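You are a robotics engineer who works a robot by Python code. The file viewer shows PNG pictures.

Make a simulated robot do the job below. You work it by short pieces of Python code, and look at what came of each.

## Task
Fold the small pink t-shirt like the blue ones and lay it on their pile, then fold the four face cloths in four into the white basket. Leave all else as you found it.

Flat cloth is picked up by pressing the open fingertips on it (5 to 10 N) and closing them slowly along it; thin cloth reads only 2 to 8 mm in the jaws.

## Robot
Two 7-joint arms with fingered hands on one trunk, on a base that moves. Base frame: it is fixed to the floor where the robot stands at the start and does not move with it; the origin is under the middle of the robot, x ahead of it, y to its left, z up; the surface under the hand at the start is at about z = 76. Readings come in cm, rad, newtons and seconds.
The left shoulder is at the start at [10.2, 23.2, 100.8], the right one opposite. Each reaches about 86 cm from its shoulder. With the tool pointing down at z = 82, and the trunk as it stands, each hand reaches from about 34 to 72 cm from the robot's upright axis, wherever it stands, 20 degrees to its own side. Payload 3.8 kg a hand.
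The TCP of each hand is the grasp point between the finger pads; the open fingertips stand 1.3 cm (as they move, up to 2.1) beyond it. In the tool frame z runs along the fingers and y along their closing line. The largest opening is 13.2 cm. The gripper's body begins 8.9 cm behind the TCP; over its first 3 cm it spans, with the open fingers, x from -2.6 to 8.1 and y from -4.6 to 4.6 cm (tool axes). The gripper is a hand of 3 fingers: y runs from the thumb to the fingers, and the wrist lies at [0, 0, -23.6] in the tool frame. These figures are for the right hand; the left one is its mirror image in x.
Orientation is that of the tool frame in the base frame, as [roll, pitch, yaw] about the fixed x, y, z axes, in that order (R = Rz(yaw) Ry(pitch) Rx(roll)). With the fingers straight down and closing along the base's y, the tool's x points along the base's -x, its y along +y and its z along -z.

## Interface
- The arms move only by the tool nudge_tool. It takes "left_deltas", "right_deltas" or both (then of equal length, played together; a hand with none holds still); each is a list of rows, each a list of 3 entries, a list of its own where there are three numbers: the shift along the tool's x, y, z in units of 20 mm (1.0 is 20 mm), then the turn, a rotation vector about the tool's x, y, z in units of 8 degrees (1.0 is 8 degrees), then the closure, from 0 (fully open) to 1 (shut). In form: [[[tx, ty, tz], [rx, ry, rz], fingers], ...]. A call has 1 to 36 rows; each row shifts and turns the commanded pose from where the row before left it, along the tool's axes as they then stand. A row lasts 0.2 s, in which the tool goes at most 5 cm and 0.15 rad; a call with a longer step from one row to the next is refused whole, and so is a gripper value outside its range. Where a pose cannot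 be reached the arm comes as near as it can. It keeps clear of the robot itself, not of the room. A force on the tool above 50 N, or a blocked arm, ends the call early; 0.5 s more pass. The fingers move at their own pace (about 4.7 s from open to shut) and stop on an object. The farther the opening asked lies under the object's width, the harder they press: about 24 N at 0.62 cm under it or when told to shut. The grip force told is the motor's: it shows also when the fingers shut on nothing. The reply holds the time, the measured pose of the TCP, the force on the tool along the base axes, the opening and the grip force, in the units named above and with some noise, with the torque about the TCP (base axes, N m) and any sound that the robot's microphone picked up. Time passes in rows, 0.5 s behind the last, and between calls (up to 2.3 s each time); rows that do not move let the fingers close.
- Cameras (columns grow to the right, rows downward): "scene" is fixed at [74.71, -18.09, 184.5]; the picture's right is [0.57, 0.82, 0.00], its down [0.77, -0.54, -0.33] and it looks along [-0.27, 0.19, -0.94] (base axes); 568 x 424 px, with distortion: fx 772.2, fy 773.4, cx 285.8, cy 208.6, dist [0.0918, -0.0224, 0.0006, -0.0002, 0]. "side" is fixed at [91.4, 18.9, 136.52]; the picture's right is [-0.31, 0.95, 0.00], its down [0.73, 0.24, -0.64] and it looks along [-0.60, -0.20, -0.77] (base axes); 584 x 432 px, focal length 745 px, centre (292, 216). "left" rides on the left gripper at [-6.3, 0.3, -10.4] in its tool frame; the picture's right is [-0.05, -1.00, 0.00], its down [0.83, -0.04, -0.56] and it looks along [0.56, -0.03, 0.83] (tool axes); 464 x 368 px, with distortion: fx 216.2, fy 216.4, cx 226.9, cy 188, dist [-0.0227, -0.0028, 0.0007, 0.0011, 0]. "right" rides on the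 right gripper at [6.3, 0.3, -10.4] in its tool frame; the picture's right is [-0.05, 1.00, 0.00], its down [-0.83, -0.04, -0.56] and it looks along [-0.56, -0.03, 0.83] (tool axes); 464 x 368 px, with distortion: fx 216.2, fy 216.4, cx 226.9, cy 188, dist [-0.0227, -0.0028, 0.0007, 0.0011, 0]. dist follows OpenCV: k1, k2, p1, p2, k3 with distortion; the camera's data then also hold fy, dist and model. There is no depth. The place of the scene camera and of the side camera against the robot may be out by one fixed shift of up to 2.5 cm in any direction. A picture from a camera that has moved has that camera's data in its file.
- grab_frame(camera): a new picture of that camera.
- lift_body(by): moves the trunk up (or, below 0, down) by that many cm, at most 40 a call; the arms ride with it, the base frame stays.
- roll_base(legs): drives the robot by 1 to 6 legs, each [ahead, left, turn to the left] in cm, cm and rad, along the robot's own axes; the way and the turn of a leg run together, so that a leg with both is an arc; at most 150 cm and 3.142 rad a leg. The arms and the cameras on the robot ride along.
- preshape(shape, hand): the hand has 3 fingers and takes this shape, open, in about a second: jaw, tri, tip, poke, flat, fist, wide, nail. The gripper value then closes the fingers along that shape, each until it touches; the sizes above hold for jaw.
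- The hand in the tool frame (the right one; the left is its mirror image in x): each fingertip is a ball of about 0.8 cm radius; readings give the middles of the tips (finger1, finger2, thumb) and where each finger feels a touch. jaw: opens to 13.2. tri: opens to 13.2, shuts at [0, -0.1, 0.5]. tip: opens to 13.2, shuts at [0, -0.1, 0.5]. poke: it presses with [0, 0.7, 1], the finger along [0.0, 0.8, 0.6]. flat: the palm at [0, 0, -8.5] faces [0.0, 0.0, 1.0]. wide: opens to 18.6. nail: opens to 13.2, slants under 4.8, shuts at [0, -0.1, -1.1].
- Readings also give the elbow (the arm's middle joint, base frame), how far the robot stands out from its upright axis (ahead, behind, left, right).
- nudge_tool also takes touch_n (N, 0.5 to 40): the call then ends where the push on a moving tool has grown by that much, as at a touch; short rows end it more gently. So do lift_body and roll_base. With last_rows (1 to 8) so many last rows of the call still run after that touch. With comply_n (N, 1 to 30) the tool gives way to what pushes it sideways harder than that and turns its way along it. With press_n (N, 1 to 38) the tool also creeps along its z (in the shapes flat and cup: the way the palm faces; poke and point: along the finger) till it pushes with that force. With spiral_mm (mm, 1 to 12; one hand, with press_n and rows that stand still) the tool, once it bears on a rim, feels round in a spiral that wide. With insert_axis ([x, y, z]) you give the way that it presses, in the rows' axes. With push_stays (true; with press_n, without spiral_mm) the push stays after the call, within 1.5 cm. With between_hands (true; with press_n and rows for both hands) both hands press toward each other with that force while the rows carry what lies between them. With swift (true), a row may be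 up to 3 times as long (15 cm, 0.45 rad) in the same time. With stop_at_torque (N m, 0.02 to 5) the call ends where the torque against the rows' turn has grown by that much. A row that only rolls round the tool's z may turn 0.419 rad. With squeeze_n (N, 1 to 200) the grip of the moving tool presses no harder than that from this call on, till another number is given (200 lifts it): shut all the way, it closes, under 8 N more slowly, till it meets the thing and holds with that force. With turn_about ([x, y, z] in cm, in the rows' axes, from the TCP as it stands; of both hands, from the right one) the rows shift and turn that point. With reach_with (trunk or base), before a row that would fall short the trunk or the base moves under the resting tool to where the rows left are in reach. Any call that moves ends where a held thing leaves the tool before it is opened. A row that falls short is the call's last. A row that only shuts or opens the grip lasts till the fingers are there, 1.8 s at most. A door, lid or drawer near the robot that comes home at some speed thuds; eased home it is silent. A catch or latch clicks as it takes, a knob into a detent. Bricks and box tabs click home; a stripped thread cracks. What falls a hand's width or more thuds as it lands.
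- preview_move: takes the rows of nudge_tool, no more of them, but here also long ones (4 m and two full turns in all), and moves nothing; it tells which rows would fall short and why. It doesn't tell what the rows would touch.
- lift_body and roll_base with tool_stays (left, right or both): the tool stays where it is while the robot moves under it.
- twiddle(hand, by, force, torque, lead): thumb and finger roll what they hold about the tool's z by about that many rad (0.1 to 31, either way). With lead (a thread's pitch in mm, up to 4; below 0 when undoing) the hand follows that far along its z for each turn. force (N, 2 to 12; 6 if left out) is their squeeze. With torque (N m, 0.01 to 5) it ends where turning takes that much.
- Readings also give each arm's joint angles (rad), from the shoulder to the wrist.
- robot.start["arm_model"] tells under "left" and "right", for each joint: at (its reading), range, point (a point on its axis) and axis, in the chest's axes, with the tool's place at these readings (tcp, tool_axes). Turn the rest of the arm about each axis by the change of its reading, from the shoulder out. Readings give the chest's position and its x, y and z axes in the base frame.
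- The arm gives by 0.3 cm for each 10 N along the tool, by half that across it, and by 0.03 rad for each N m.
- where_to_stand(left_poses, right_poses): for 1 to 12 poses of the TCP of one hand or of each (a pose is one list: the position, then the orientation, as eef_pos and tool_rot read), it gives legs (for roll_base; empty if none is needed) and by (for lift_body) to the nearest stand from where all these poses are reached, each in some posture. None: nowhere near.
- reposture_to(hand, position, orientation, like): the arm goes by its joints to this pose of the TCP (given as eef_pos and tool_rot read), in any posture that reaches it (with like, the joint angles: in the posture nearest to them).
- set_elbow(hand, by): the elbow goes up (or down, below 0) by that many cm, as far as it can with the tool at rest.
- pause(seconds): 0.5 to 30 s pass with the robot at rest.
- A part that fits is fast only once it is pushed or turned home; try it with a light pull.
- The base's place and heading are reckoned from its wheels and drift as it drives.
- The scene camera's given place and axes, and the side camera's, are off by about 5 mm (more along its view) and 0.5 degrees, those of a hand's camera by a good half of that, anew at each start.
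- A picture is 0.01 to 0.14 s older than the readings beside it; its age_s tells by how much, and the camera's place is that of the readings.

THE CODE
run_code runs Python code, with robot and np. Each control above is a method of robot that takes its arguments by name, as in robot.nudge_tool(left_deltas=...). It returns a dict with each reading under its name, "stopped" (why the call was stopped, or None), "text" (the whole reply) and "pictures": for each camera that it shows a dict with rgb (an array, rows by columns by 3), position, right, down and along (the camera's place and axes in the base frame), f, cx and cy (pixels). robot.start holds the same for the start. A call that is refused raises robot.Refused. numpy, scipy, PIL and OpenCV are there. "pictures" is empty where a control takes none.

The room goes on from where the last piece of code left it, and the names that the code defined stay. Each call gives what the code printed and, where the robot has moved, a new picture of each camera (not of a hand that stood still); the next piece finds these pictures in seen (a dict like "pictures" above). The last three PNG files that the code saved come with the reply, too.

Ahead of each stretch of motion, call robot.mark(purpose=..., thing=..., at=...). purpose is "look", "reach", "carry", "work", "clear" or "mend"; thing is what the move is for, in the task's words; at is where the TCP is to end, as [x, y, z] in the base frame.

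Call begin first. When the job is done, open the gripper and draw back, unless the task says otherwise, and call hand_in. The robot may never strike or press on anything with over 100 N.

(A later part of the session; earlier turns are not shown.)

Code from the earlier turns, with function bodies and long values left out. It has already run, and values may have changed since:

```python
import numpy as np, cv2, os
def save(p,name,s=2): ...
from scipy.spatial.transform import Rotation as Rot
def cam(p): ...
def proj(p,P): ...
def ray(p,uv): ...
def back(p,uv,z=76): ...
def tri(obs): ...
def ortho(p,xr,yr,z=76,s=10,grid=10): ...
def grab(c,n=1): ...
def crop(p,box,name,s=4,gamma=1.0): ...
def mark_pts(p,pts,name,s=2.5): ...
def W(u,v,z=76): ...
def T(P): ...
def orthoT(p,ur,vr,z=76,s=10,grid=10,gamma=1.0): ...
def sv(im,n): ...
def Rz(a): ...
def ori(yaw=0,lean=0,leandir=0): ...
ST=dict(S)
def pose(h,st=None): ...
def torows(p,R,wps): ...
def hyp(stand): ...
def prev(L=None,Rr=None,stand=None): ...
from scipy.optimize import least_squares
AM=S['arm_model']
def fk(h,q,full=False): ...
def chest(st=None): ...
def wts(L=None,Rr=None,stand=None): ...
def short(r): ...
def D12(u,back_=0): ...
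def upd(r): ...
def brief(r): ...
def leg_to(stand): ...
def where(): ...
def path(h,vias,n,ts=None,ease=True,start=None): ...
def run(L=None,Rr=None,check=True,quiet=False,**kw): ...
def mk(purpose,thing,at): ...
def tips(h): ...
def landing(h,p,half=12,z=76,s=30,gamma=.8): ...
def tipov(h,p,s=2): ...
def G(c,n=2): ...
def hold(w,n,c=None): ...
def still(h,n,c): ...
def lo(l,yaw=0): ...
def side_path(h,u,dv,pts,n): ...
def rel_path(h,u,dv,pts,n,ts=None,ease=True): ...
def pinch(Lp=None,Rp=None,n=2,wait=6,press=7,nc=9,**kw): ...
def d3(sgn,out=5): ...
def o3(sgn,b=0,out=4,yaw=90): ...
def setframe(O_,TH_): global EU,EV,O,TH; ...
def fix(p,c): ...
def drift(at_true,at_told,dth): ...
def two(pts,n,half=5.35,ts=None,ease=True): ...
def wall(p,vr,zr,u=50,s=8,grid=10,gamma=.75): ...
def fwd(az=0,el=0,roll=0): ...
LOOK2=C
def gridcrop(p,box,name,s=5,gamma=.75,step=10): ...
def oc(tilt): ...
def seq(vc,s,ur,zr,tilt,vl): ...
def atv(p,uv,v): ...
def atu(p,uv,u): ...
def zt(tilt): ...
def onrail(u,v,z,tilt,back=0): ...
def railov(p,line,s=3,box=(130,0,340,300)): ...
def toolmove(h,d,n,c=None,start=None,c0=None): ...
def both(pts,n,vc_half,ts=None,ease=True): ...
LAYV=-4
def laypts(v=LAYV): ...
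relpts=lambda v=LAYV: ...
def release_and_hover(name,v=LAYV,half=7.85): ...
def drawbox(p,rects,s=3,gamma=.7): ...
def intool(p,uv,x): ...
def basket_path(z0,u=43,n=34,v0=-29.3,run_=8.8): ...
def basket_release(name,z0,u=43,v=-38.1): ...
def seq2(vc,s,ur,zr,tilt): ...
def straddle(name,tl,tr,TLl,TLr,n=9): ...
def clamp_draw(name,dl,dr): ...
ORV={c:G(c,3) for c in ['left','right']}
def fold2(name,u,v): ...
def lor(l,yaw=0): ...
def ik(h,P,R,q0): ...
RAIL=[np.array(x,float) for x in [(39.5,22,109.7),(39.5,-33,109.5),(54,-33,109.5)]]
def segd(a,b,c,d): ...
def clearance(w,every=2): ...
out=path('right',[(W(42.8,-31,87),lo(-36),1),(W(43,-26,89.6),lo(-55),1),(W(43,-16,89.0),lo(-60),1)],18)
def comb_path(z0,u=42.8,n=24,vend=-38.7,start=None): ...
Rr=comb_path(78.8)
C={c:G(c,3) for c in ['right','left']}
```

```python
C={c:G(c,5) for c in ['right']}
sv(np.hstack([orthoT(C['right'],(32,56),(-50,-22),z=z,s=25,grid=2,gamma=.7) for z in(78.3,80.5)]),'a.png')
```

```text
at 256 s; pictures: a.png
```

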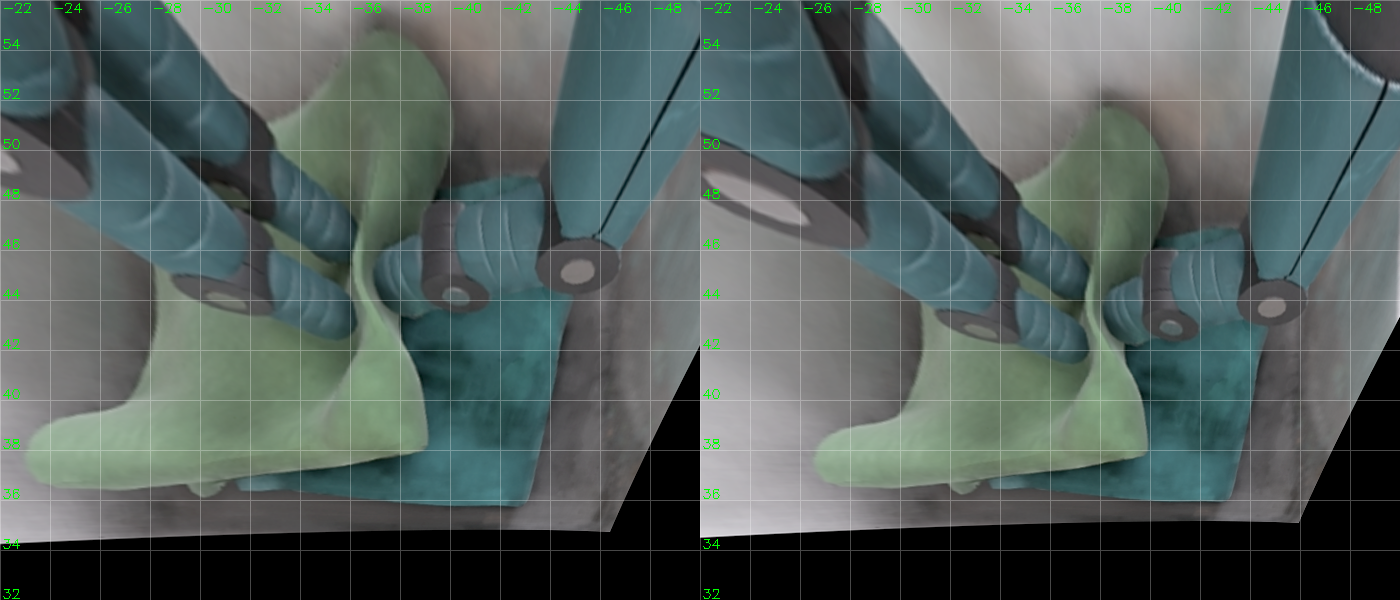

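```python
def basket_release2(name,z,u=42.8,v=-38.7,end=(35,-39.5,95)):
    mk('clear',name,W(*end))
    Rr=path('right',[(W(u,v-.6,z-.1),lo(-25),.82),(W(u,v-2.2,z+2),lo(-18),.8),(W(u-.5,v-2.6,z+6.5),lo(-14),.76)],11,ts=[.45,.75,1],ease=False)
    w=path('right',[(W(u-3,-41,93.5),lo(-12),.72),(W(*end),lo(-8),.66)],7,start=Rr[-1][:2],ease=False)
    Rr+=[(p,R,.76-.2*(i+1)/7) for i,(p,R,c) in enumerate(w)]
    r=run(None,Rr)
    C={c:G(c,4) for c in ['right']}
    crop(C['right'],(100,60,400,320),'a.png',3.5,.75)
    sv(orthoT(C['right'],(28,58),(-54,-20),z=z-2,s=25,grid=2,gamma=.7),'b.png'); return C
C=basket_release2('green face cloth',82)
```

```text
stopped: None t=259.8
l T[22.01 16.95 93.06] F[0.1, 0.0, 0.0] open 4.32 grip 0.1
r T[ 34.97 -39.57  95.03] F[0.3, -0.4, -0.1] open 5.73 grip 0.1
at 260 s; pictures: scene, right, side, a.png, b.png
```

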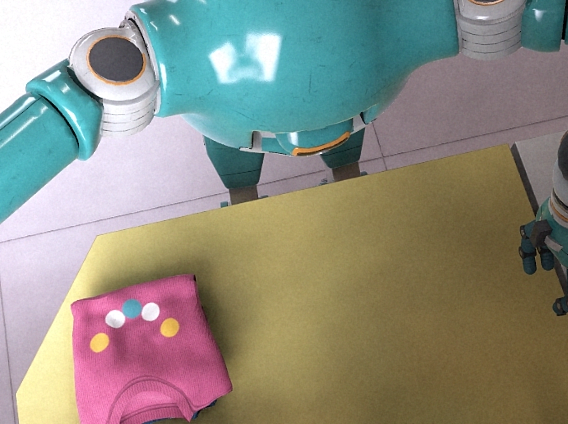

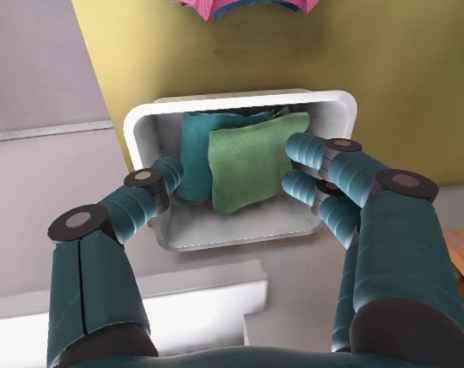

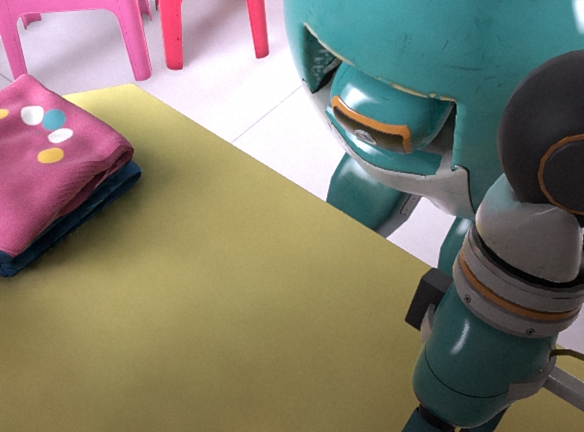

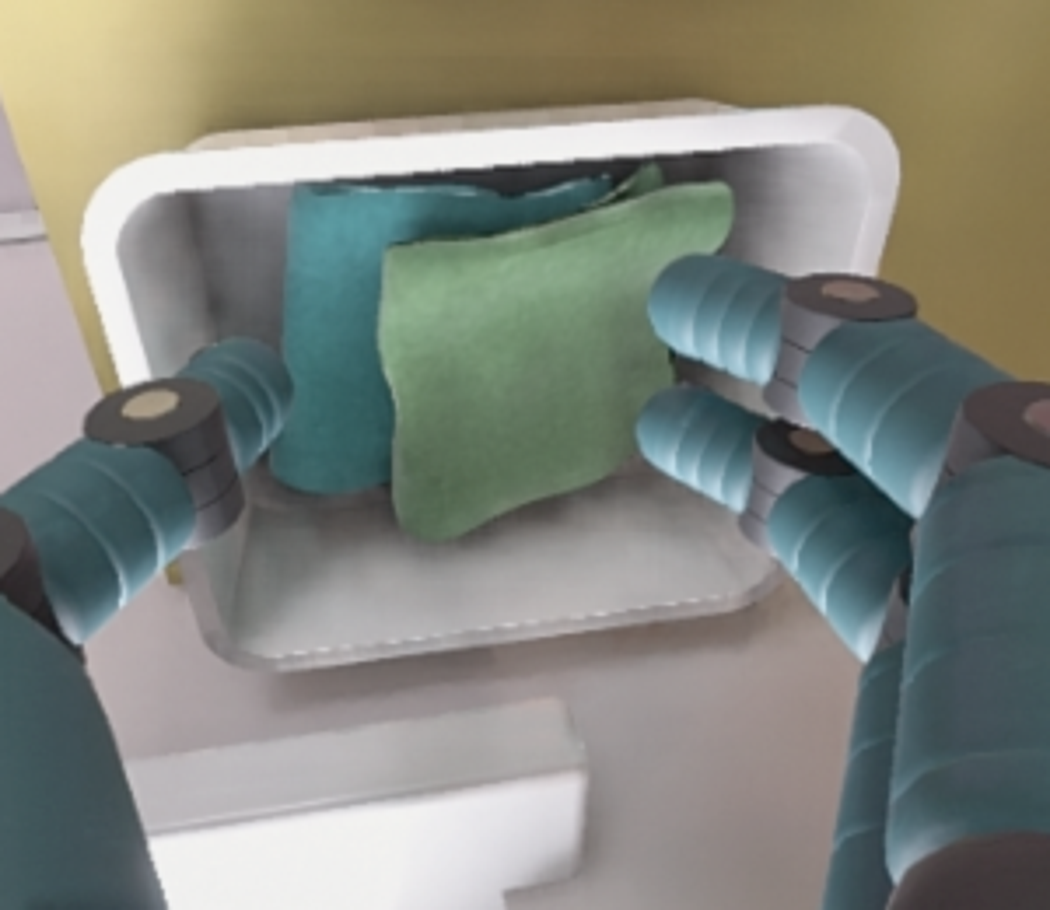

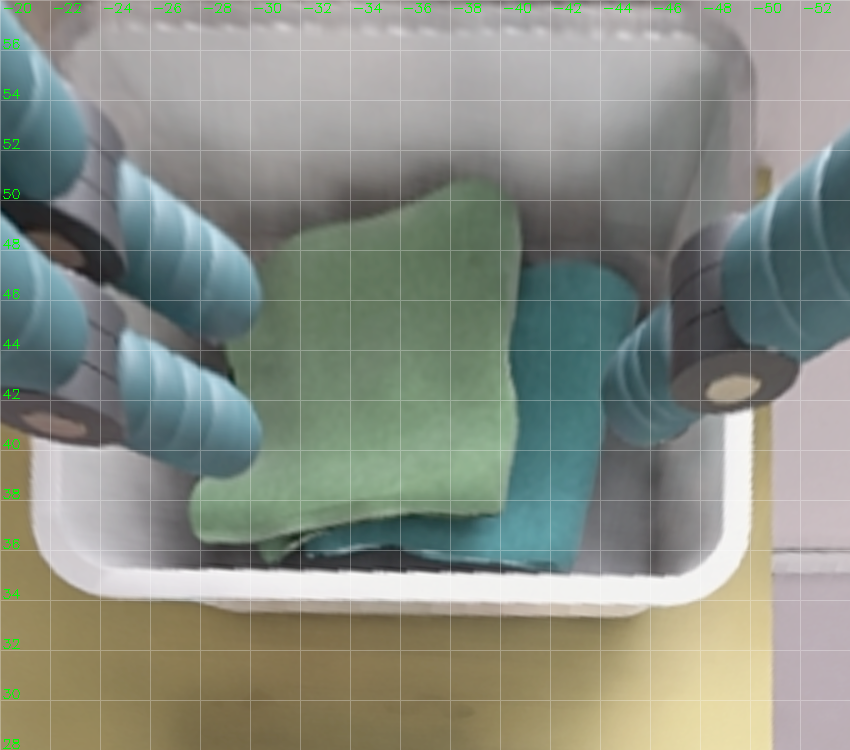

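```python
TL=25; tl=(39.4,-10.6,109.55); tr=(39.5,-26.4,109.4)
L=path('left',[(W(25,9,103),oc(22),.66),(W(30,-4,114.5),oc(TL),.66),(onrail(*tl,TL,7),oc(TL),.66)],22)
Rr=path('right',[(W(29,-37,101),ori(25,10,180),.62),(W(29,-31,113),ori(75,22,180),.66),(onrail(*tr,TL,7),oc(TL),.66)],22)
mk('reach','orange face cloth',onrail(*tr,TL,7))
r=run(L,Rr)
C={c:G(c,4) for c in ['left','right']}; LOOK6=C
gridcrop(C['right'],(160,0,340,320),'a.png',4,.6); gridcrop(C['left'],(130,20,310,320),'b.png',4,.6); gridcrop(ORV['right'],(0,0,160,300),'c.png',4,.6)
```

```text
stopped: None t=264.6
l T[ 36.36 -10.55 116.03] F[-0.5, 0.2, -0.1] open 4.32 grip 0.0
r T[ 36.37 -26.32 115.97] F[-1.1, 0.4, 1.4] open 4.52 grip 0.0
at 265 s; pictures: scene, right, left, side, a.png, b.png, c.png
```

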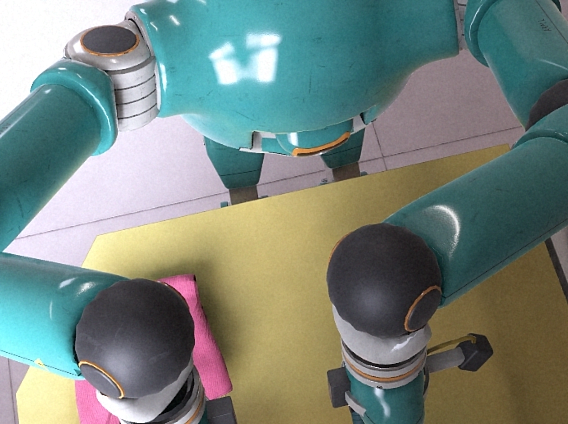

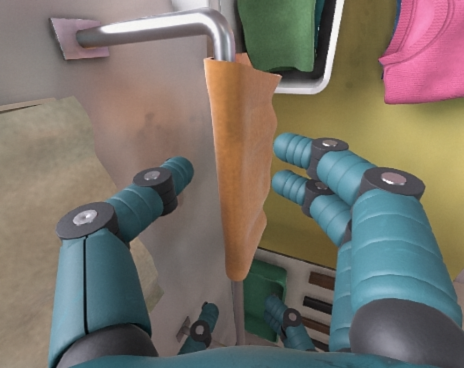

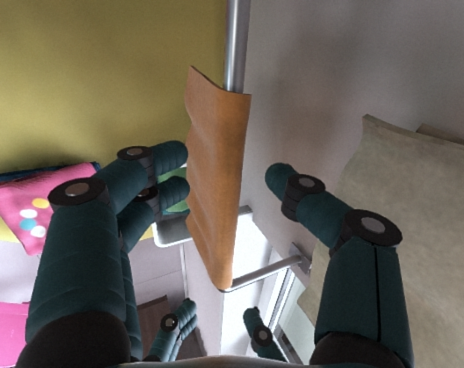

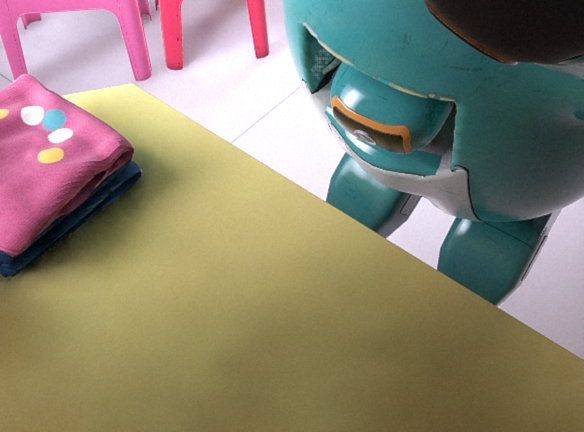

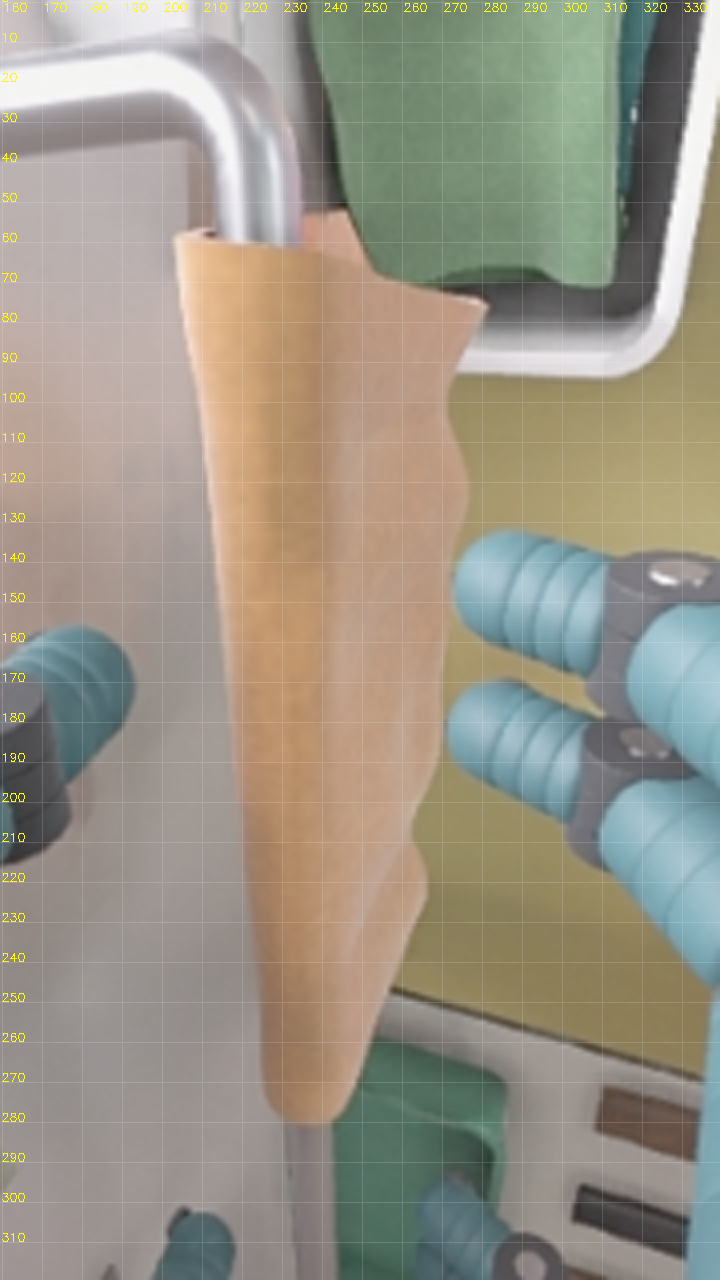

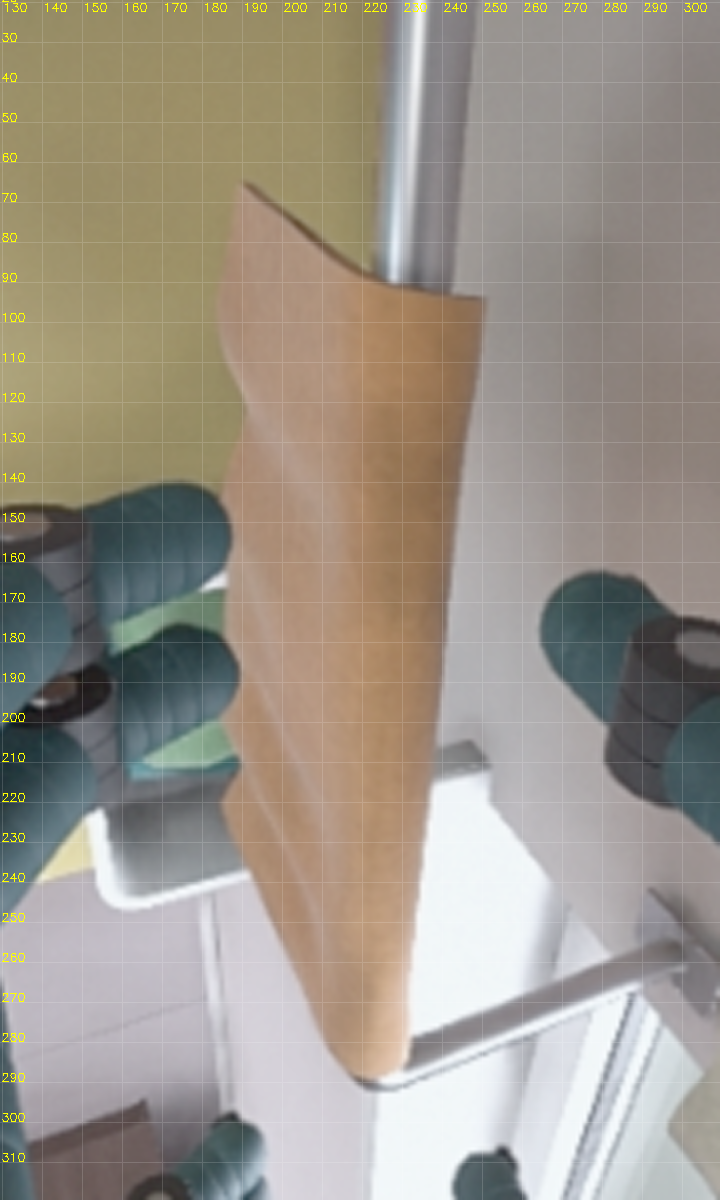

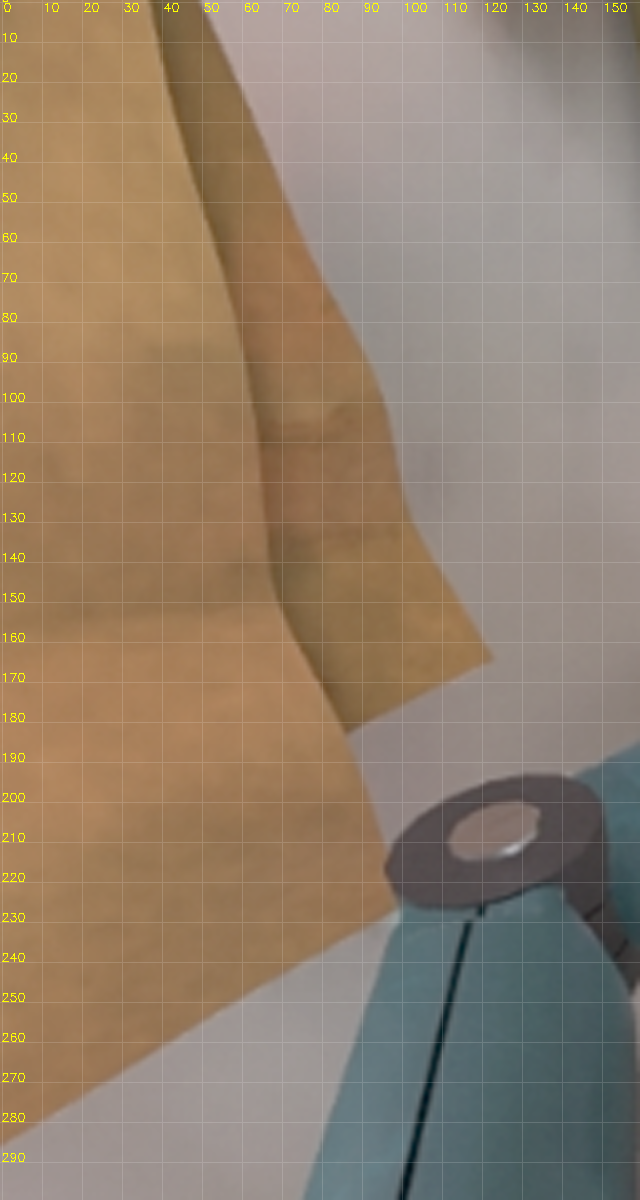

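```python
Rr_,Ll_=LOOK6['right'],LOOK6['left']
pts={'rail R':[(Rr_,(224,59.5)),(Ll_,(221,282))],'rail L':[(Rr_,(238,272.5)),(Ll_,(232.5,91))],
'front botR':[(Rr_,(281,76)),(Ll_,(184.5,220))],'front botL':[(Rr_,(266,221)),(Ll_,(190.5,65)),(ORV['right'],(99,228))],
'back botL':[(ORV['right'],(122.5,164.5)),(LOOK2['left'],(141,249))],'front botL2':[(ORV['right'],(99,228)),(LOOK2['left'],(157.5,247))]}
for k,o in pts.items():
    X,e=tri(o); print(k,T(X),e)
print('back botR',atu(Rr_,(246,52),40.3),atu(Rr_,(246,52),41),atu(LOOK2['right'],(347,5),39.5),atu(LOOK2['right'],(369,18),37.4))
print('back botL',atu(ORV['right'],(122.5,164.5),40.5))
```

```text
rail R [ 39.48 -31.38 109.83] [0.06, 0.06]
rail L [ 39.27  -7.2  109.72] [0.09, 0.09]
front botR [ 37.78 -29.    98.56] [0.17, 0.17]
front botL [38.64 -6.47 99.9 ] [1.3, 0.48, 1.16]
back botL [40.14 -8.43 96.44] [0.08, 0.08]
front botL2 [ 38.07  -5.85 100.74] [0.01, 0.01]
back botR [ 40.3  -31.6  103.45] [ 41.   -31.56 101.58] [ 39.5  -30.67  99.4 ] [ 37.4  -29.09  97.74]
back botL [40.5  -8.24 96.16]
at 265 s; pictures: none, as the robot has not moved
```

```python
TL=25; tl=(39.3,-11.3,109.72); tr=(39.45,-27.2,109.8)
def railpose(t,tilt,axial,lateral):
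    """tip middles `axial` cm beyond the rail's axis, tool shifted `lateral` along its y"""
    R=oc(tilt); return W(*t)+R[:,2]*(axial-0.48)+R[:,1]*lateral
mk('reach','orange face cloth',onrail(*tr,TL))
L=path('left',[(railpose(tl,TL,-3.5,-.5),oc(TL),.68),(railpose(tl,TL,-1.2,-.7),oc(TL),.7)],9)
Rr=path('right',[(onrail(*tr,TL,3.5),oc(TL),.68),(onrail(*tr,TL),oc(TL),.7)],9)
r=run(L,Rr)
C={c:G(c,2) for c in ['left','right']}
sv(np.hstack([railov(C['left'],(tl,tr)),railov(C['right'],(tl,tr))]),'a.png')
```

```text
stopped: None t=266.8
l T[ 39.26 -11.38 111.6 ] F[-0.1, -0.1, 0.2] open 3.86 grip 0.0
r T[ 39.32 -27.18 110.15] F[-1.1, 0.5, 1.6] open 4.07 grip 0.2
at 267 s; pictures: scene, right, left, side, a.png
```

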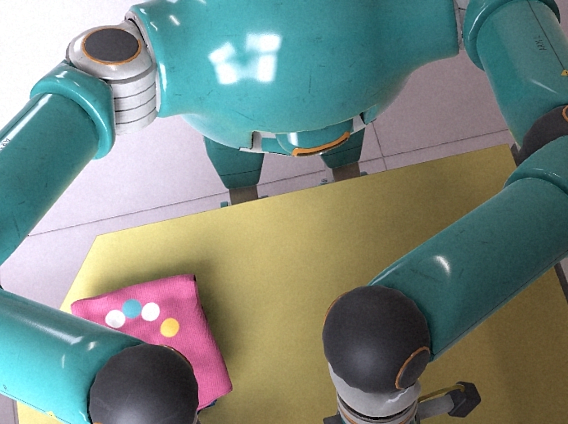

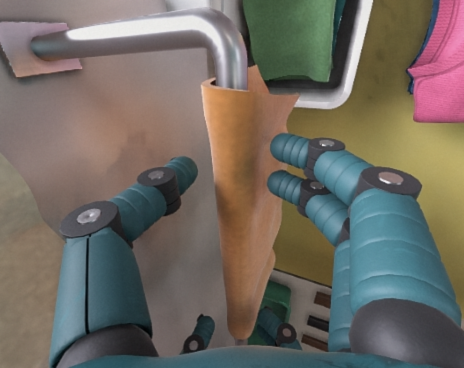

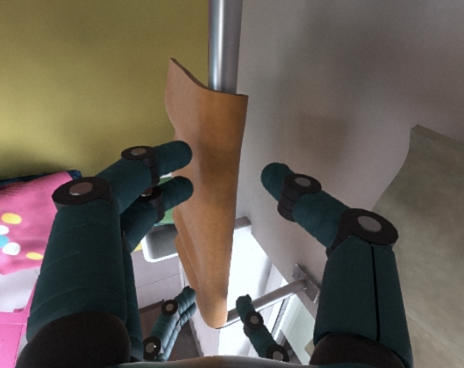

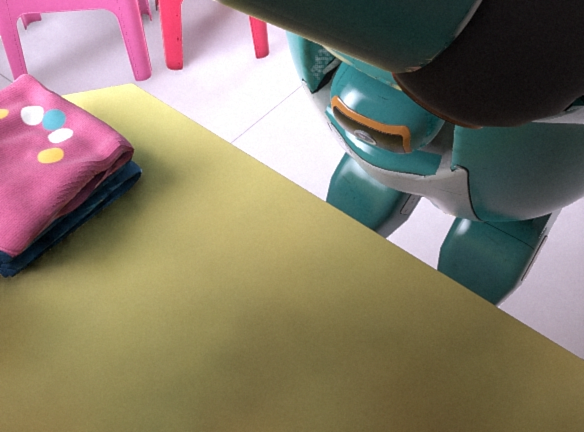

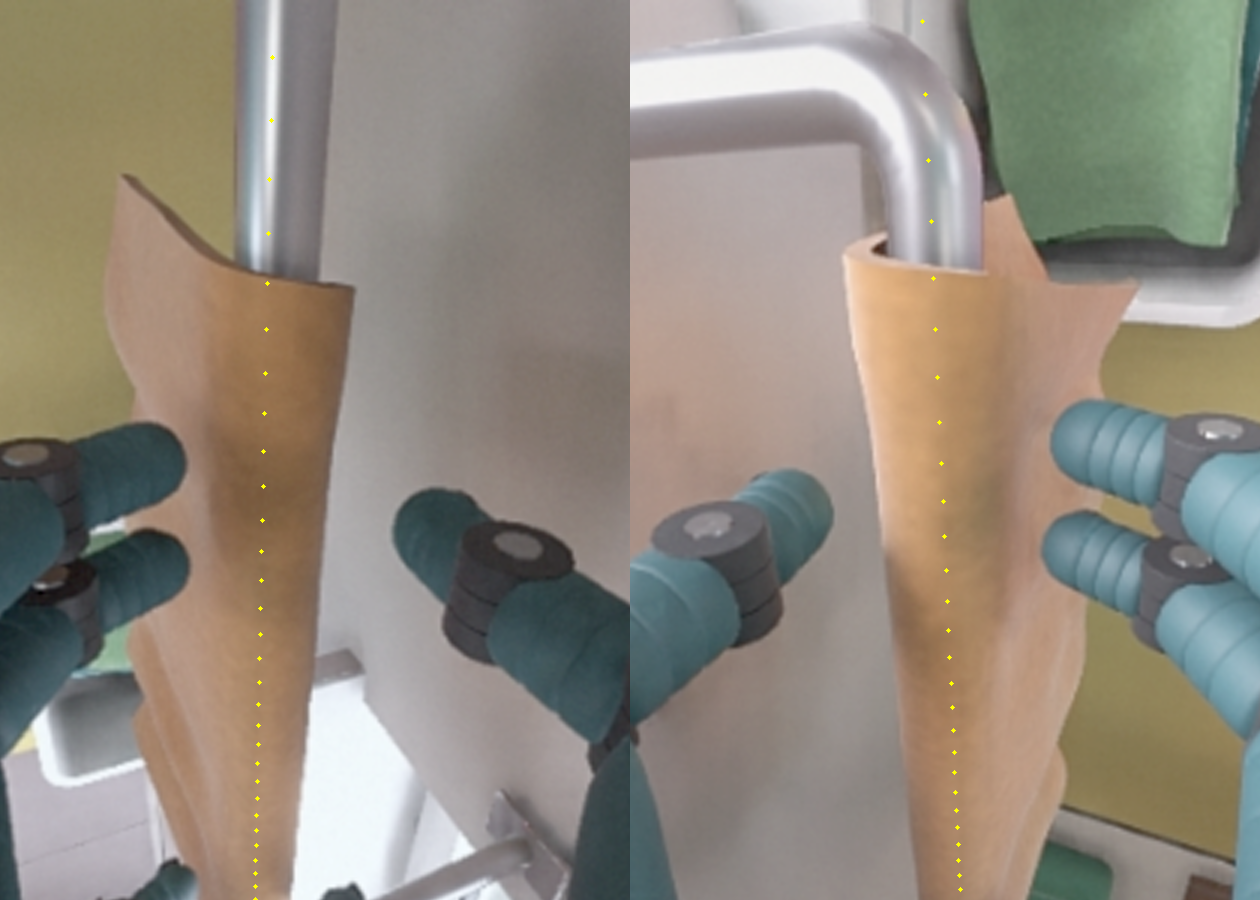

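```python
mk('work','orange face cloth',railpose(tl,TL,.75,-1.3))
r=run(None,hold(hold(toolmove('right',(0,0,0.1),3,.8),4,1),2),squeeze_n=8)
def stroke(h,a0,a1,n=12,pre=.55):
    w=hold(toolmove(h,(0,-pre,0),2),3); p,R,c=w[-1]
    lat=lambda a:np.sqrt(1.85**2-a*a)
    for a in np.linspace(a0,a1,n+1)[1:]:
        w.append((p+R[:,2]*(a-a0)+R[:,1]*(lat(a)-lat(a0)),R,c))
    return w
p0,Rl=pose('left')
r=run(stroke('left',-1.2,.75),None,press_n=3,insert_axis=[0,-1,0]); print(Rl.T@(pose('left')[0]-p0), Rl.T@np.array(r['left_wrist_force']))
C={c:G(c,2) for c in ['left','right']}
sv(np.hstack([railov(C['left'],(tl,tr)),railov(C['right'],(tl,tr))]),'a.png')
```

```text
stopped: None t=270.0
l T[ 39.25 -11.34 111.62] F[-0.3, -0.1, 0.0] open 3.85 grip 0.0
r T[ 39.27 -27.17 110.13] F[-1.7, 0.5, 3.7] open 1.95 grip 8.0
stopped: None t=274.0
l T[ 40.74 -11.4  110.35] F[-7.2, 3.3, -1.2] open 4.1 grip 0.0
r T[ 39.25 -27.18 110.18] F[-0.8, 0.2, 4.3] open 1.92 grip 8.0
[ 0.06 -0.82  1.78] [-0.51  7.67 -2.24]
at 275 s; pictures: scene, right, left, side, a.png
```

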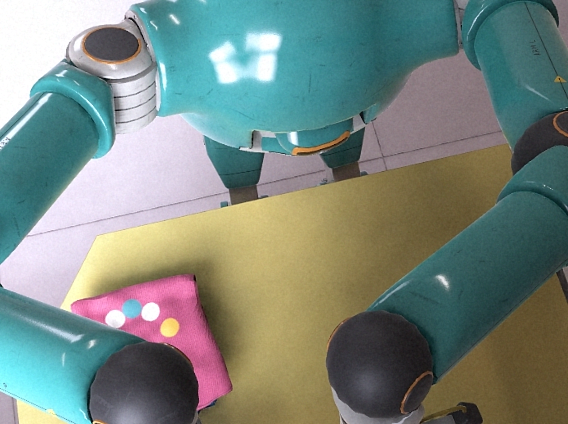

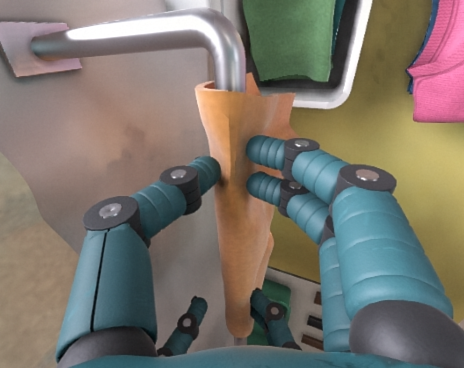

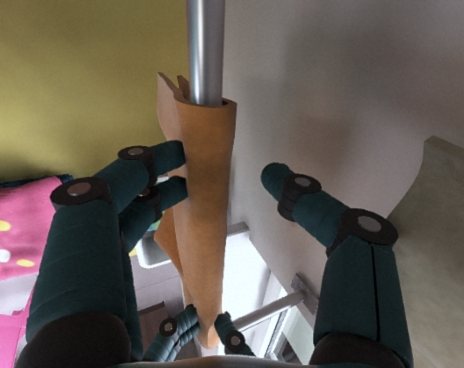

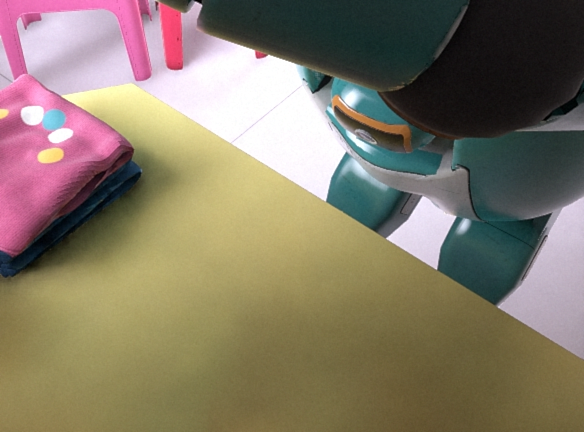

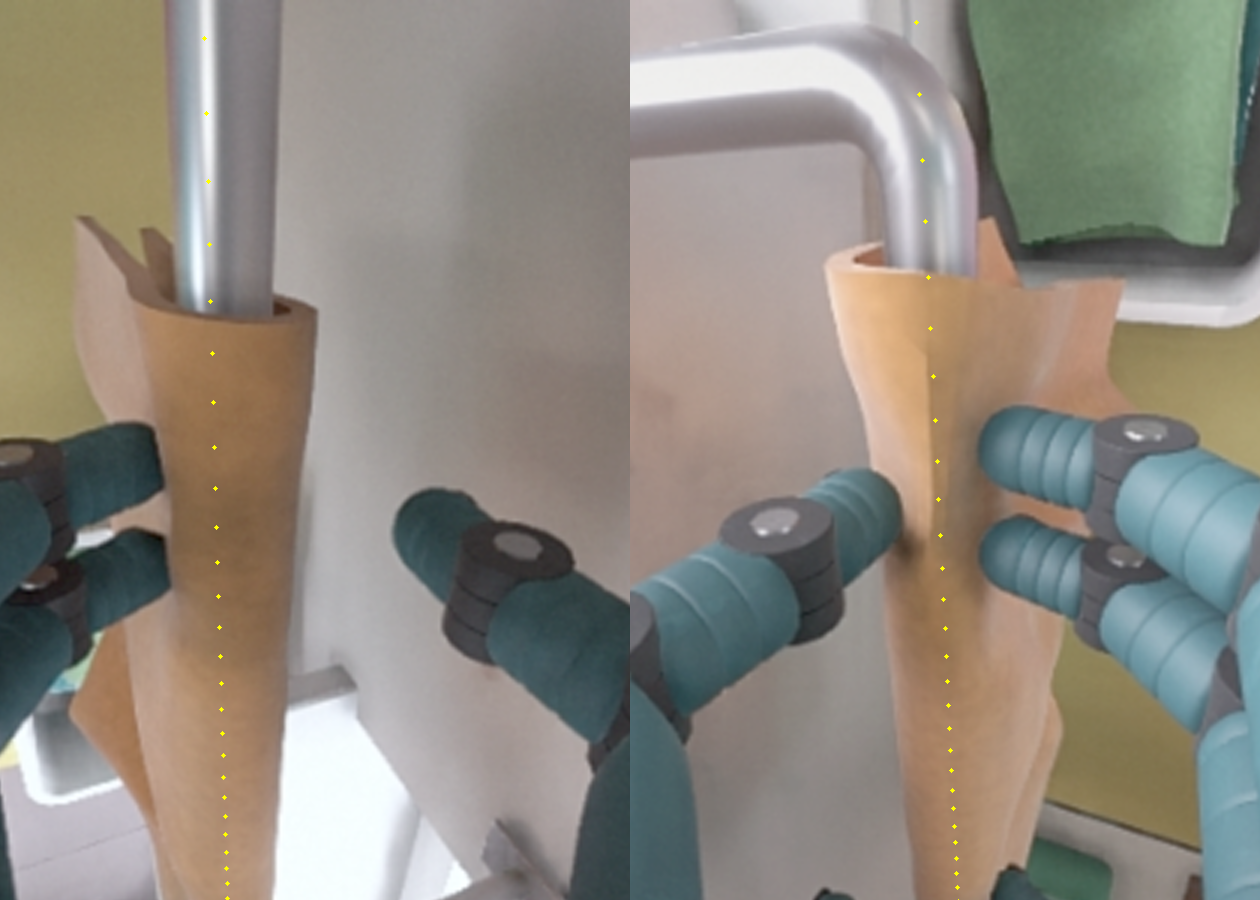

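```python
C={c:G(c,4) for c in ['left','right']}
gridcrop(C['right'],(200,180,320,350),'a.png',6,.6); gridcrop(C['left'],(130,40,260,260),'b.png',5,.6)
for a,b in [((273.5,240),(156,72))]:
    X,e=tri([(C['right'],a),(C['left'],b)]); print(T(X),e, atv(C['right'],a,-6.7))
print(T(C['left']['position']),T(C['right']['position']))
```

```text
[39.29 -7.57 96.26] [0.1, 0.1] [39.33 -6.7  95.44]
[ 35.92  -5.13 119.56] [ 34.86 -33.09 119.79]
at 275 s; pictures: a.png, b.png
```

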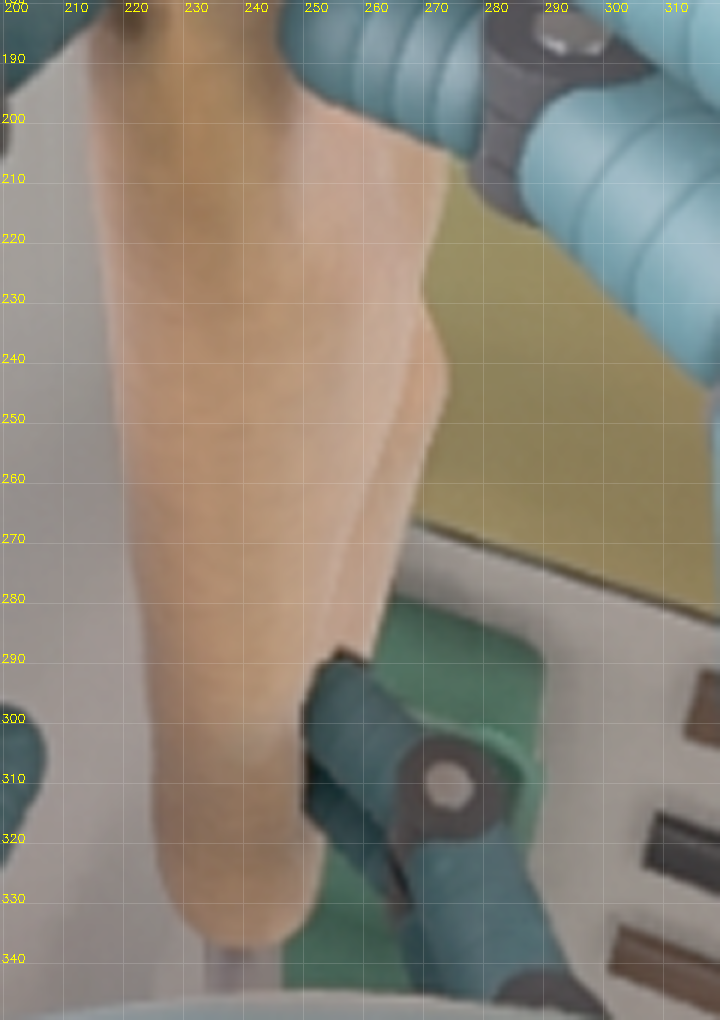

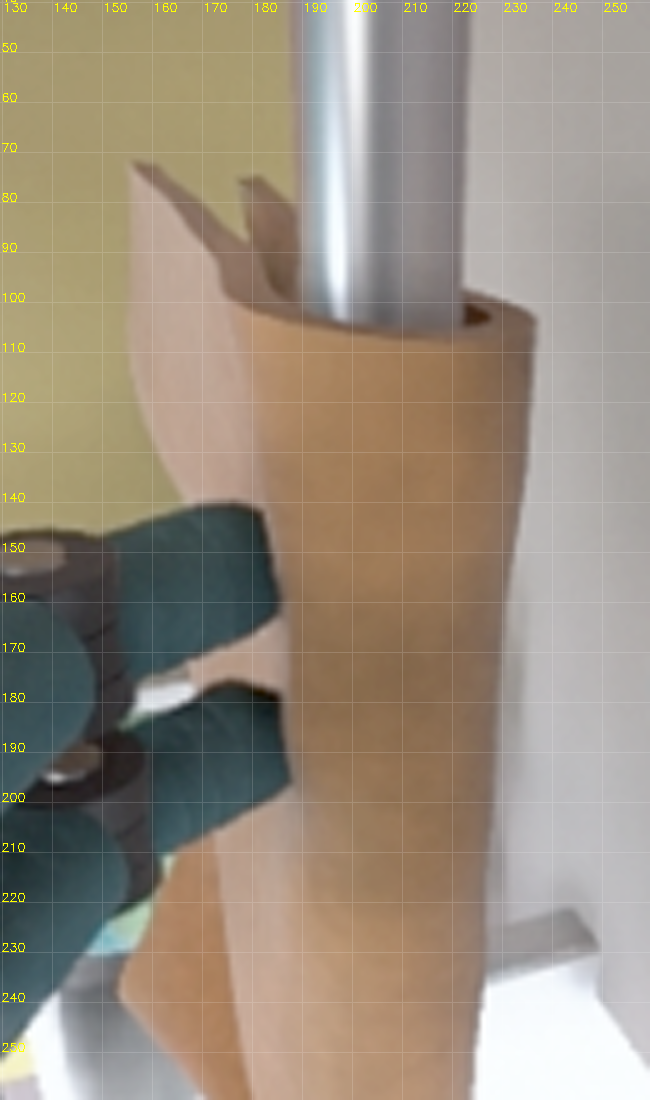

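```python
L=toolmove('left',(0,.4,0),1); L+=toolmove('left',(0,.95,-.1),5,.86,start=L[-1][:2]); L=hold(hold(L,2,1),2)
r=run(L,None,squeeze_n=8)
assert 1.5<r['left_opening']<2.5
p,R=pose('right'); mk('carry','orange face cloth',p-2.6*R[:,2])
r=run(toolmove('left',(0,0,-3.0),18),toolmove('right',(0,0,-2.7),18),squeeze_n=8)
```

```text
stopped: None t=277.0
l T[ 39.73 -11.3  109.8 ] F[0.1, 0.0, -0.1] open 2.12 grip 8.5
r T[ 39.27 -27.17 110.18] F[-2.4, 0.7, 4.6] open 1.92 grip 7.7
stopped: None t=281.1
l T[ 38.41 -11.31 112.56] F[-0.3, -0.6, -0.1] open 0.75 grip 7.8
r T[ 38.23 -27.21 112.45] F[-1.0, 0.9, 1.4] open 1.18 grip 8.6
at 281 s; pictures: scene, right, left, side
```

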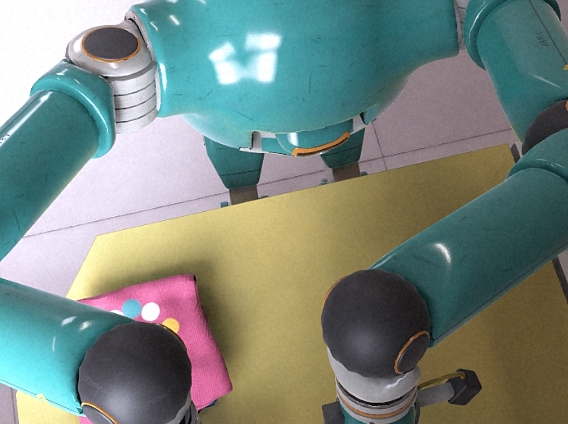

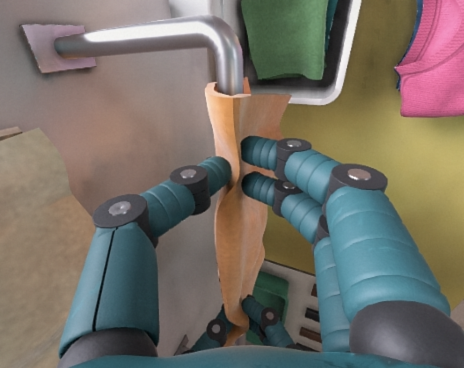

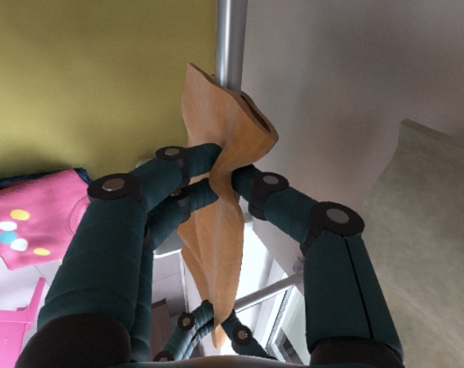

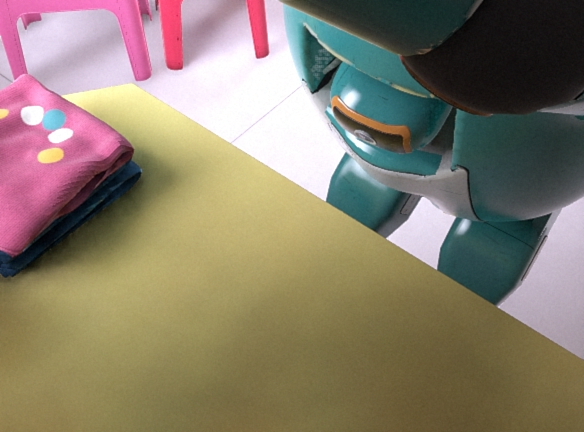

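```python
mk('carry','orange face cloth',W(22,LAYV-8,78.8))
L,Rr=both([(34,-19,117.5,33,1),(28.5,-17,117.5,36,1),(27,-11,109,32,1),(29.8,-5,95,32,1)],24,8.0)
r=run(L,Rr,squeeze_n=20)
L,Rr=both(laypts(),19,8.0)
r=run(L,Rr)
```

```text
stopped: None t=286.6
l T[29.8   3.03 95.09] F[-0.5, -0.6, 0.0] open 0.62 grip 20.4
r T[ 29.88 -12.94  94.97] F[-1.6, 1.6, 1.7] open 0.79 grip 19.9
stopped: None t=291.0
l T[22.06  4.01 78.75] F[-0.4, -0.7, 0.0] open 0.62 grip 20.3
r T[ 22.02 -12.05  78.87] F[-0.7, 1.7, 1.7] open 0.78 grip 20.3
at 291 s; pictures: scene, right, left, side
```

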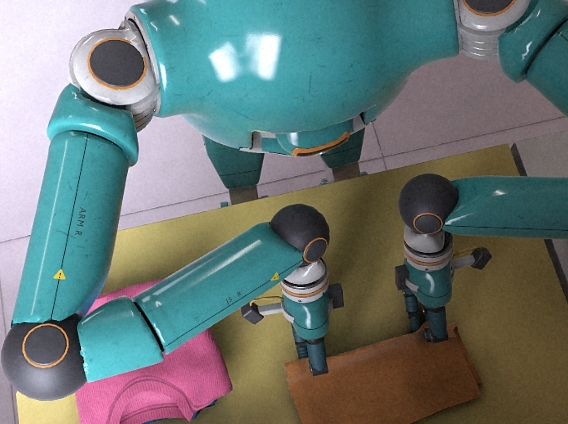

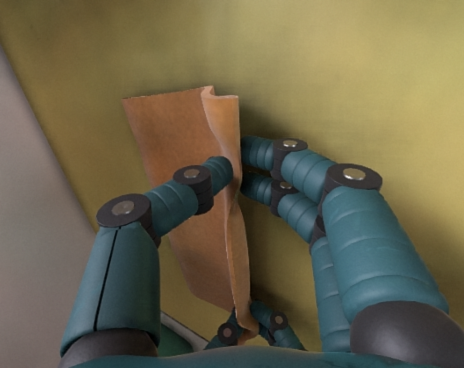

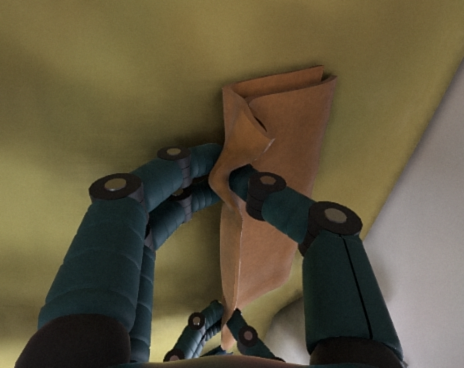

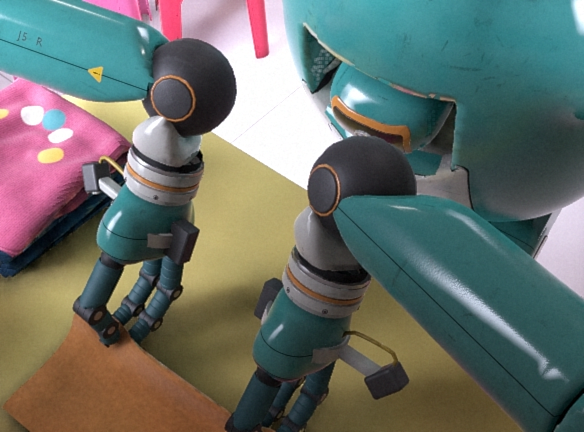

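```python
r=release_and_hover('orange face cloth',half=8.0)
C={c:G(c,3) for c in ['left','right','scene','side']}
sv(np.hstack([landing('right',C['right'],half=16,s=22,z=76.6,gamma=.6),landing('right',C['left'],half=16,s=22,z=76.6,gamma=.6)]),'a.png')
```

```text
stopped: None t=297.1
l T[22.01 16.98 92.93] F[-0.3, 0.2, 0.0] open 4.45 grip 0.1
r T[25.57 -3.95 84.06] F[0.1, 0.0, 0.1] open 4.26 grip 0.0
at 297 s; pictures: scene, right, left, side, a.png
```

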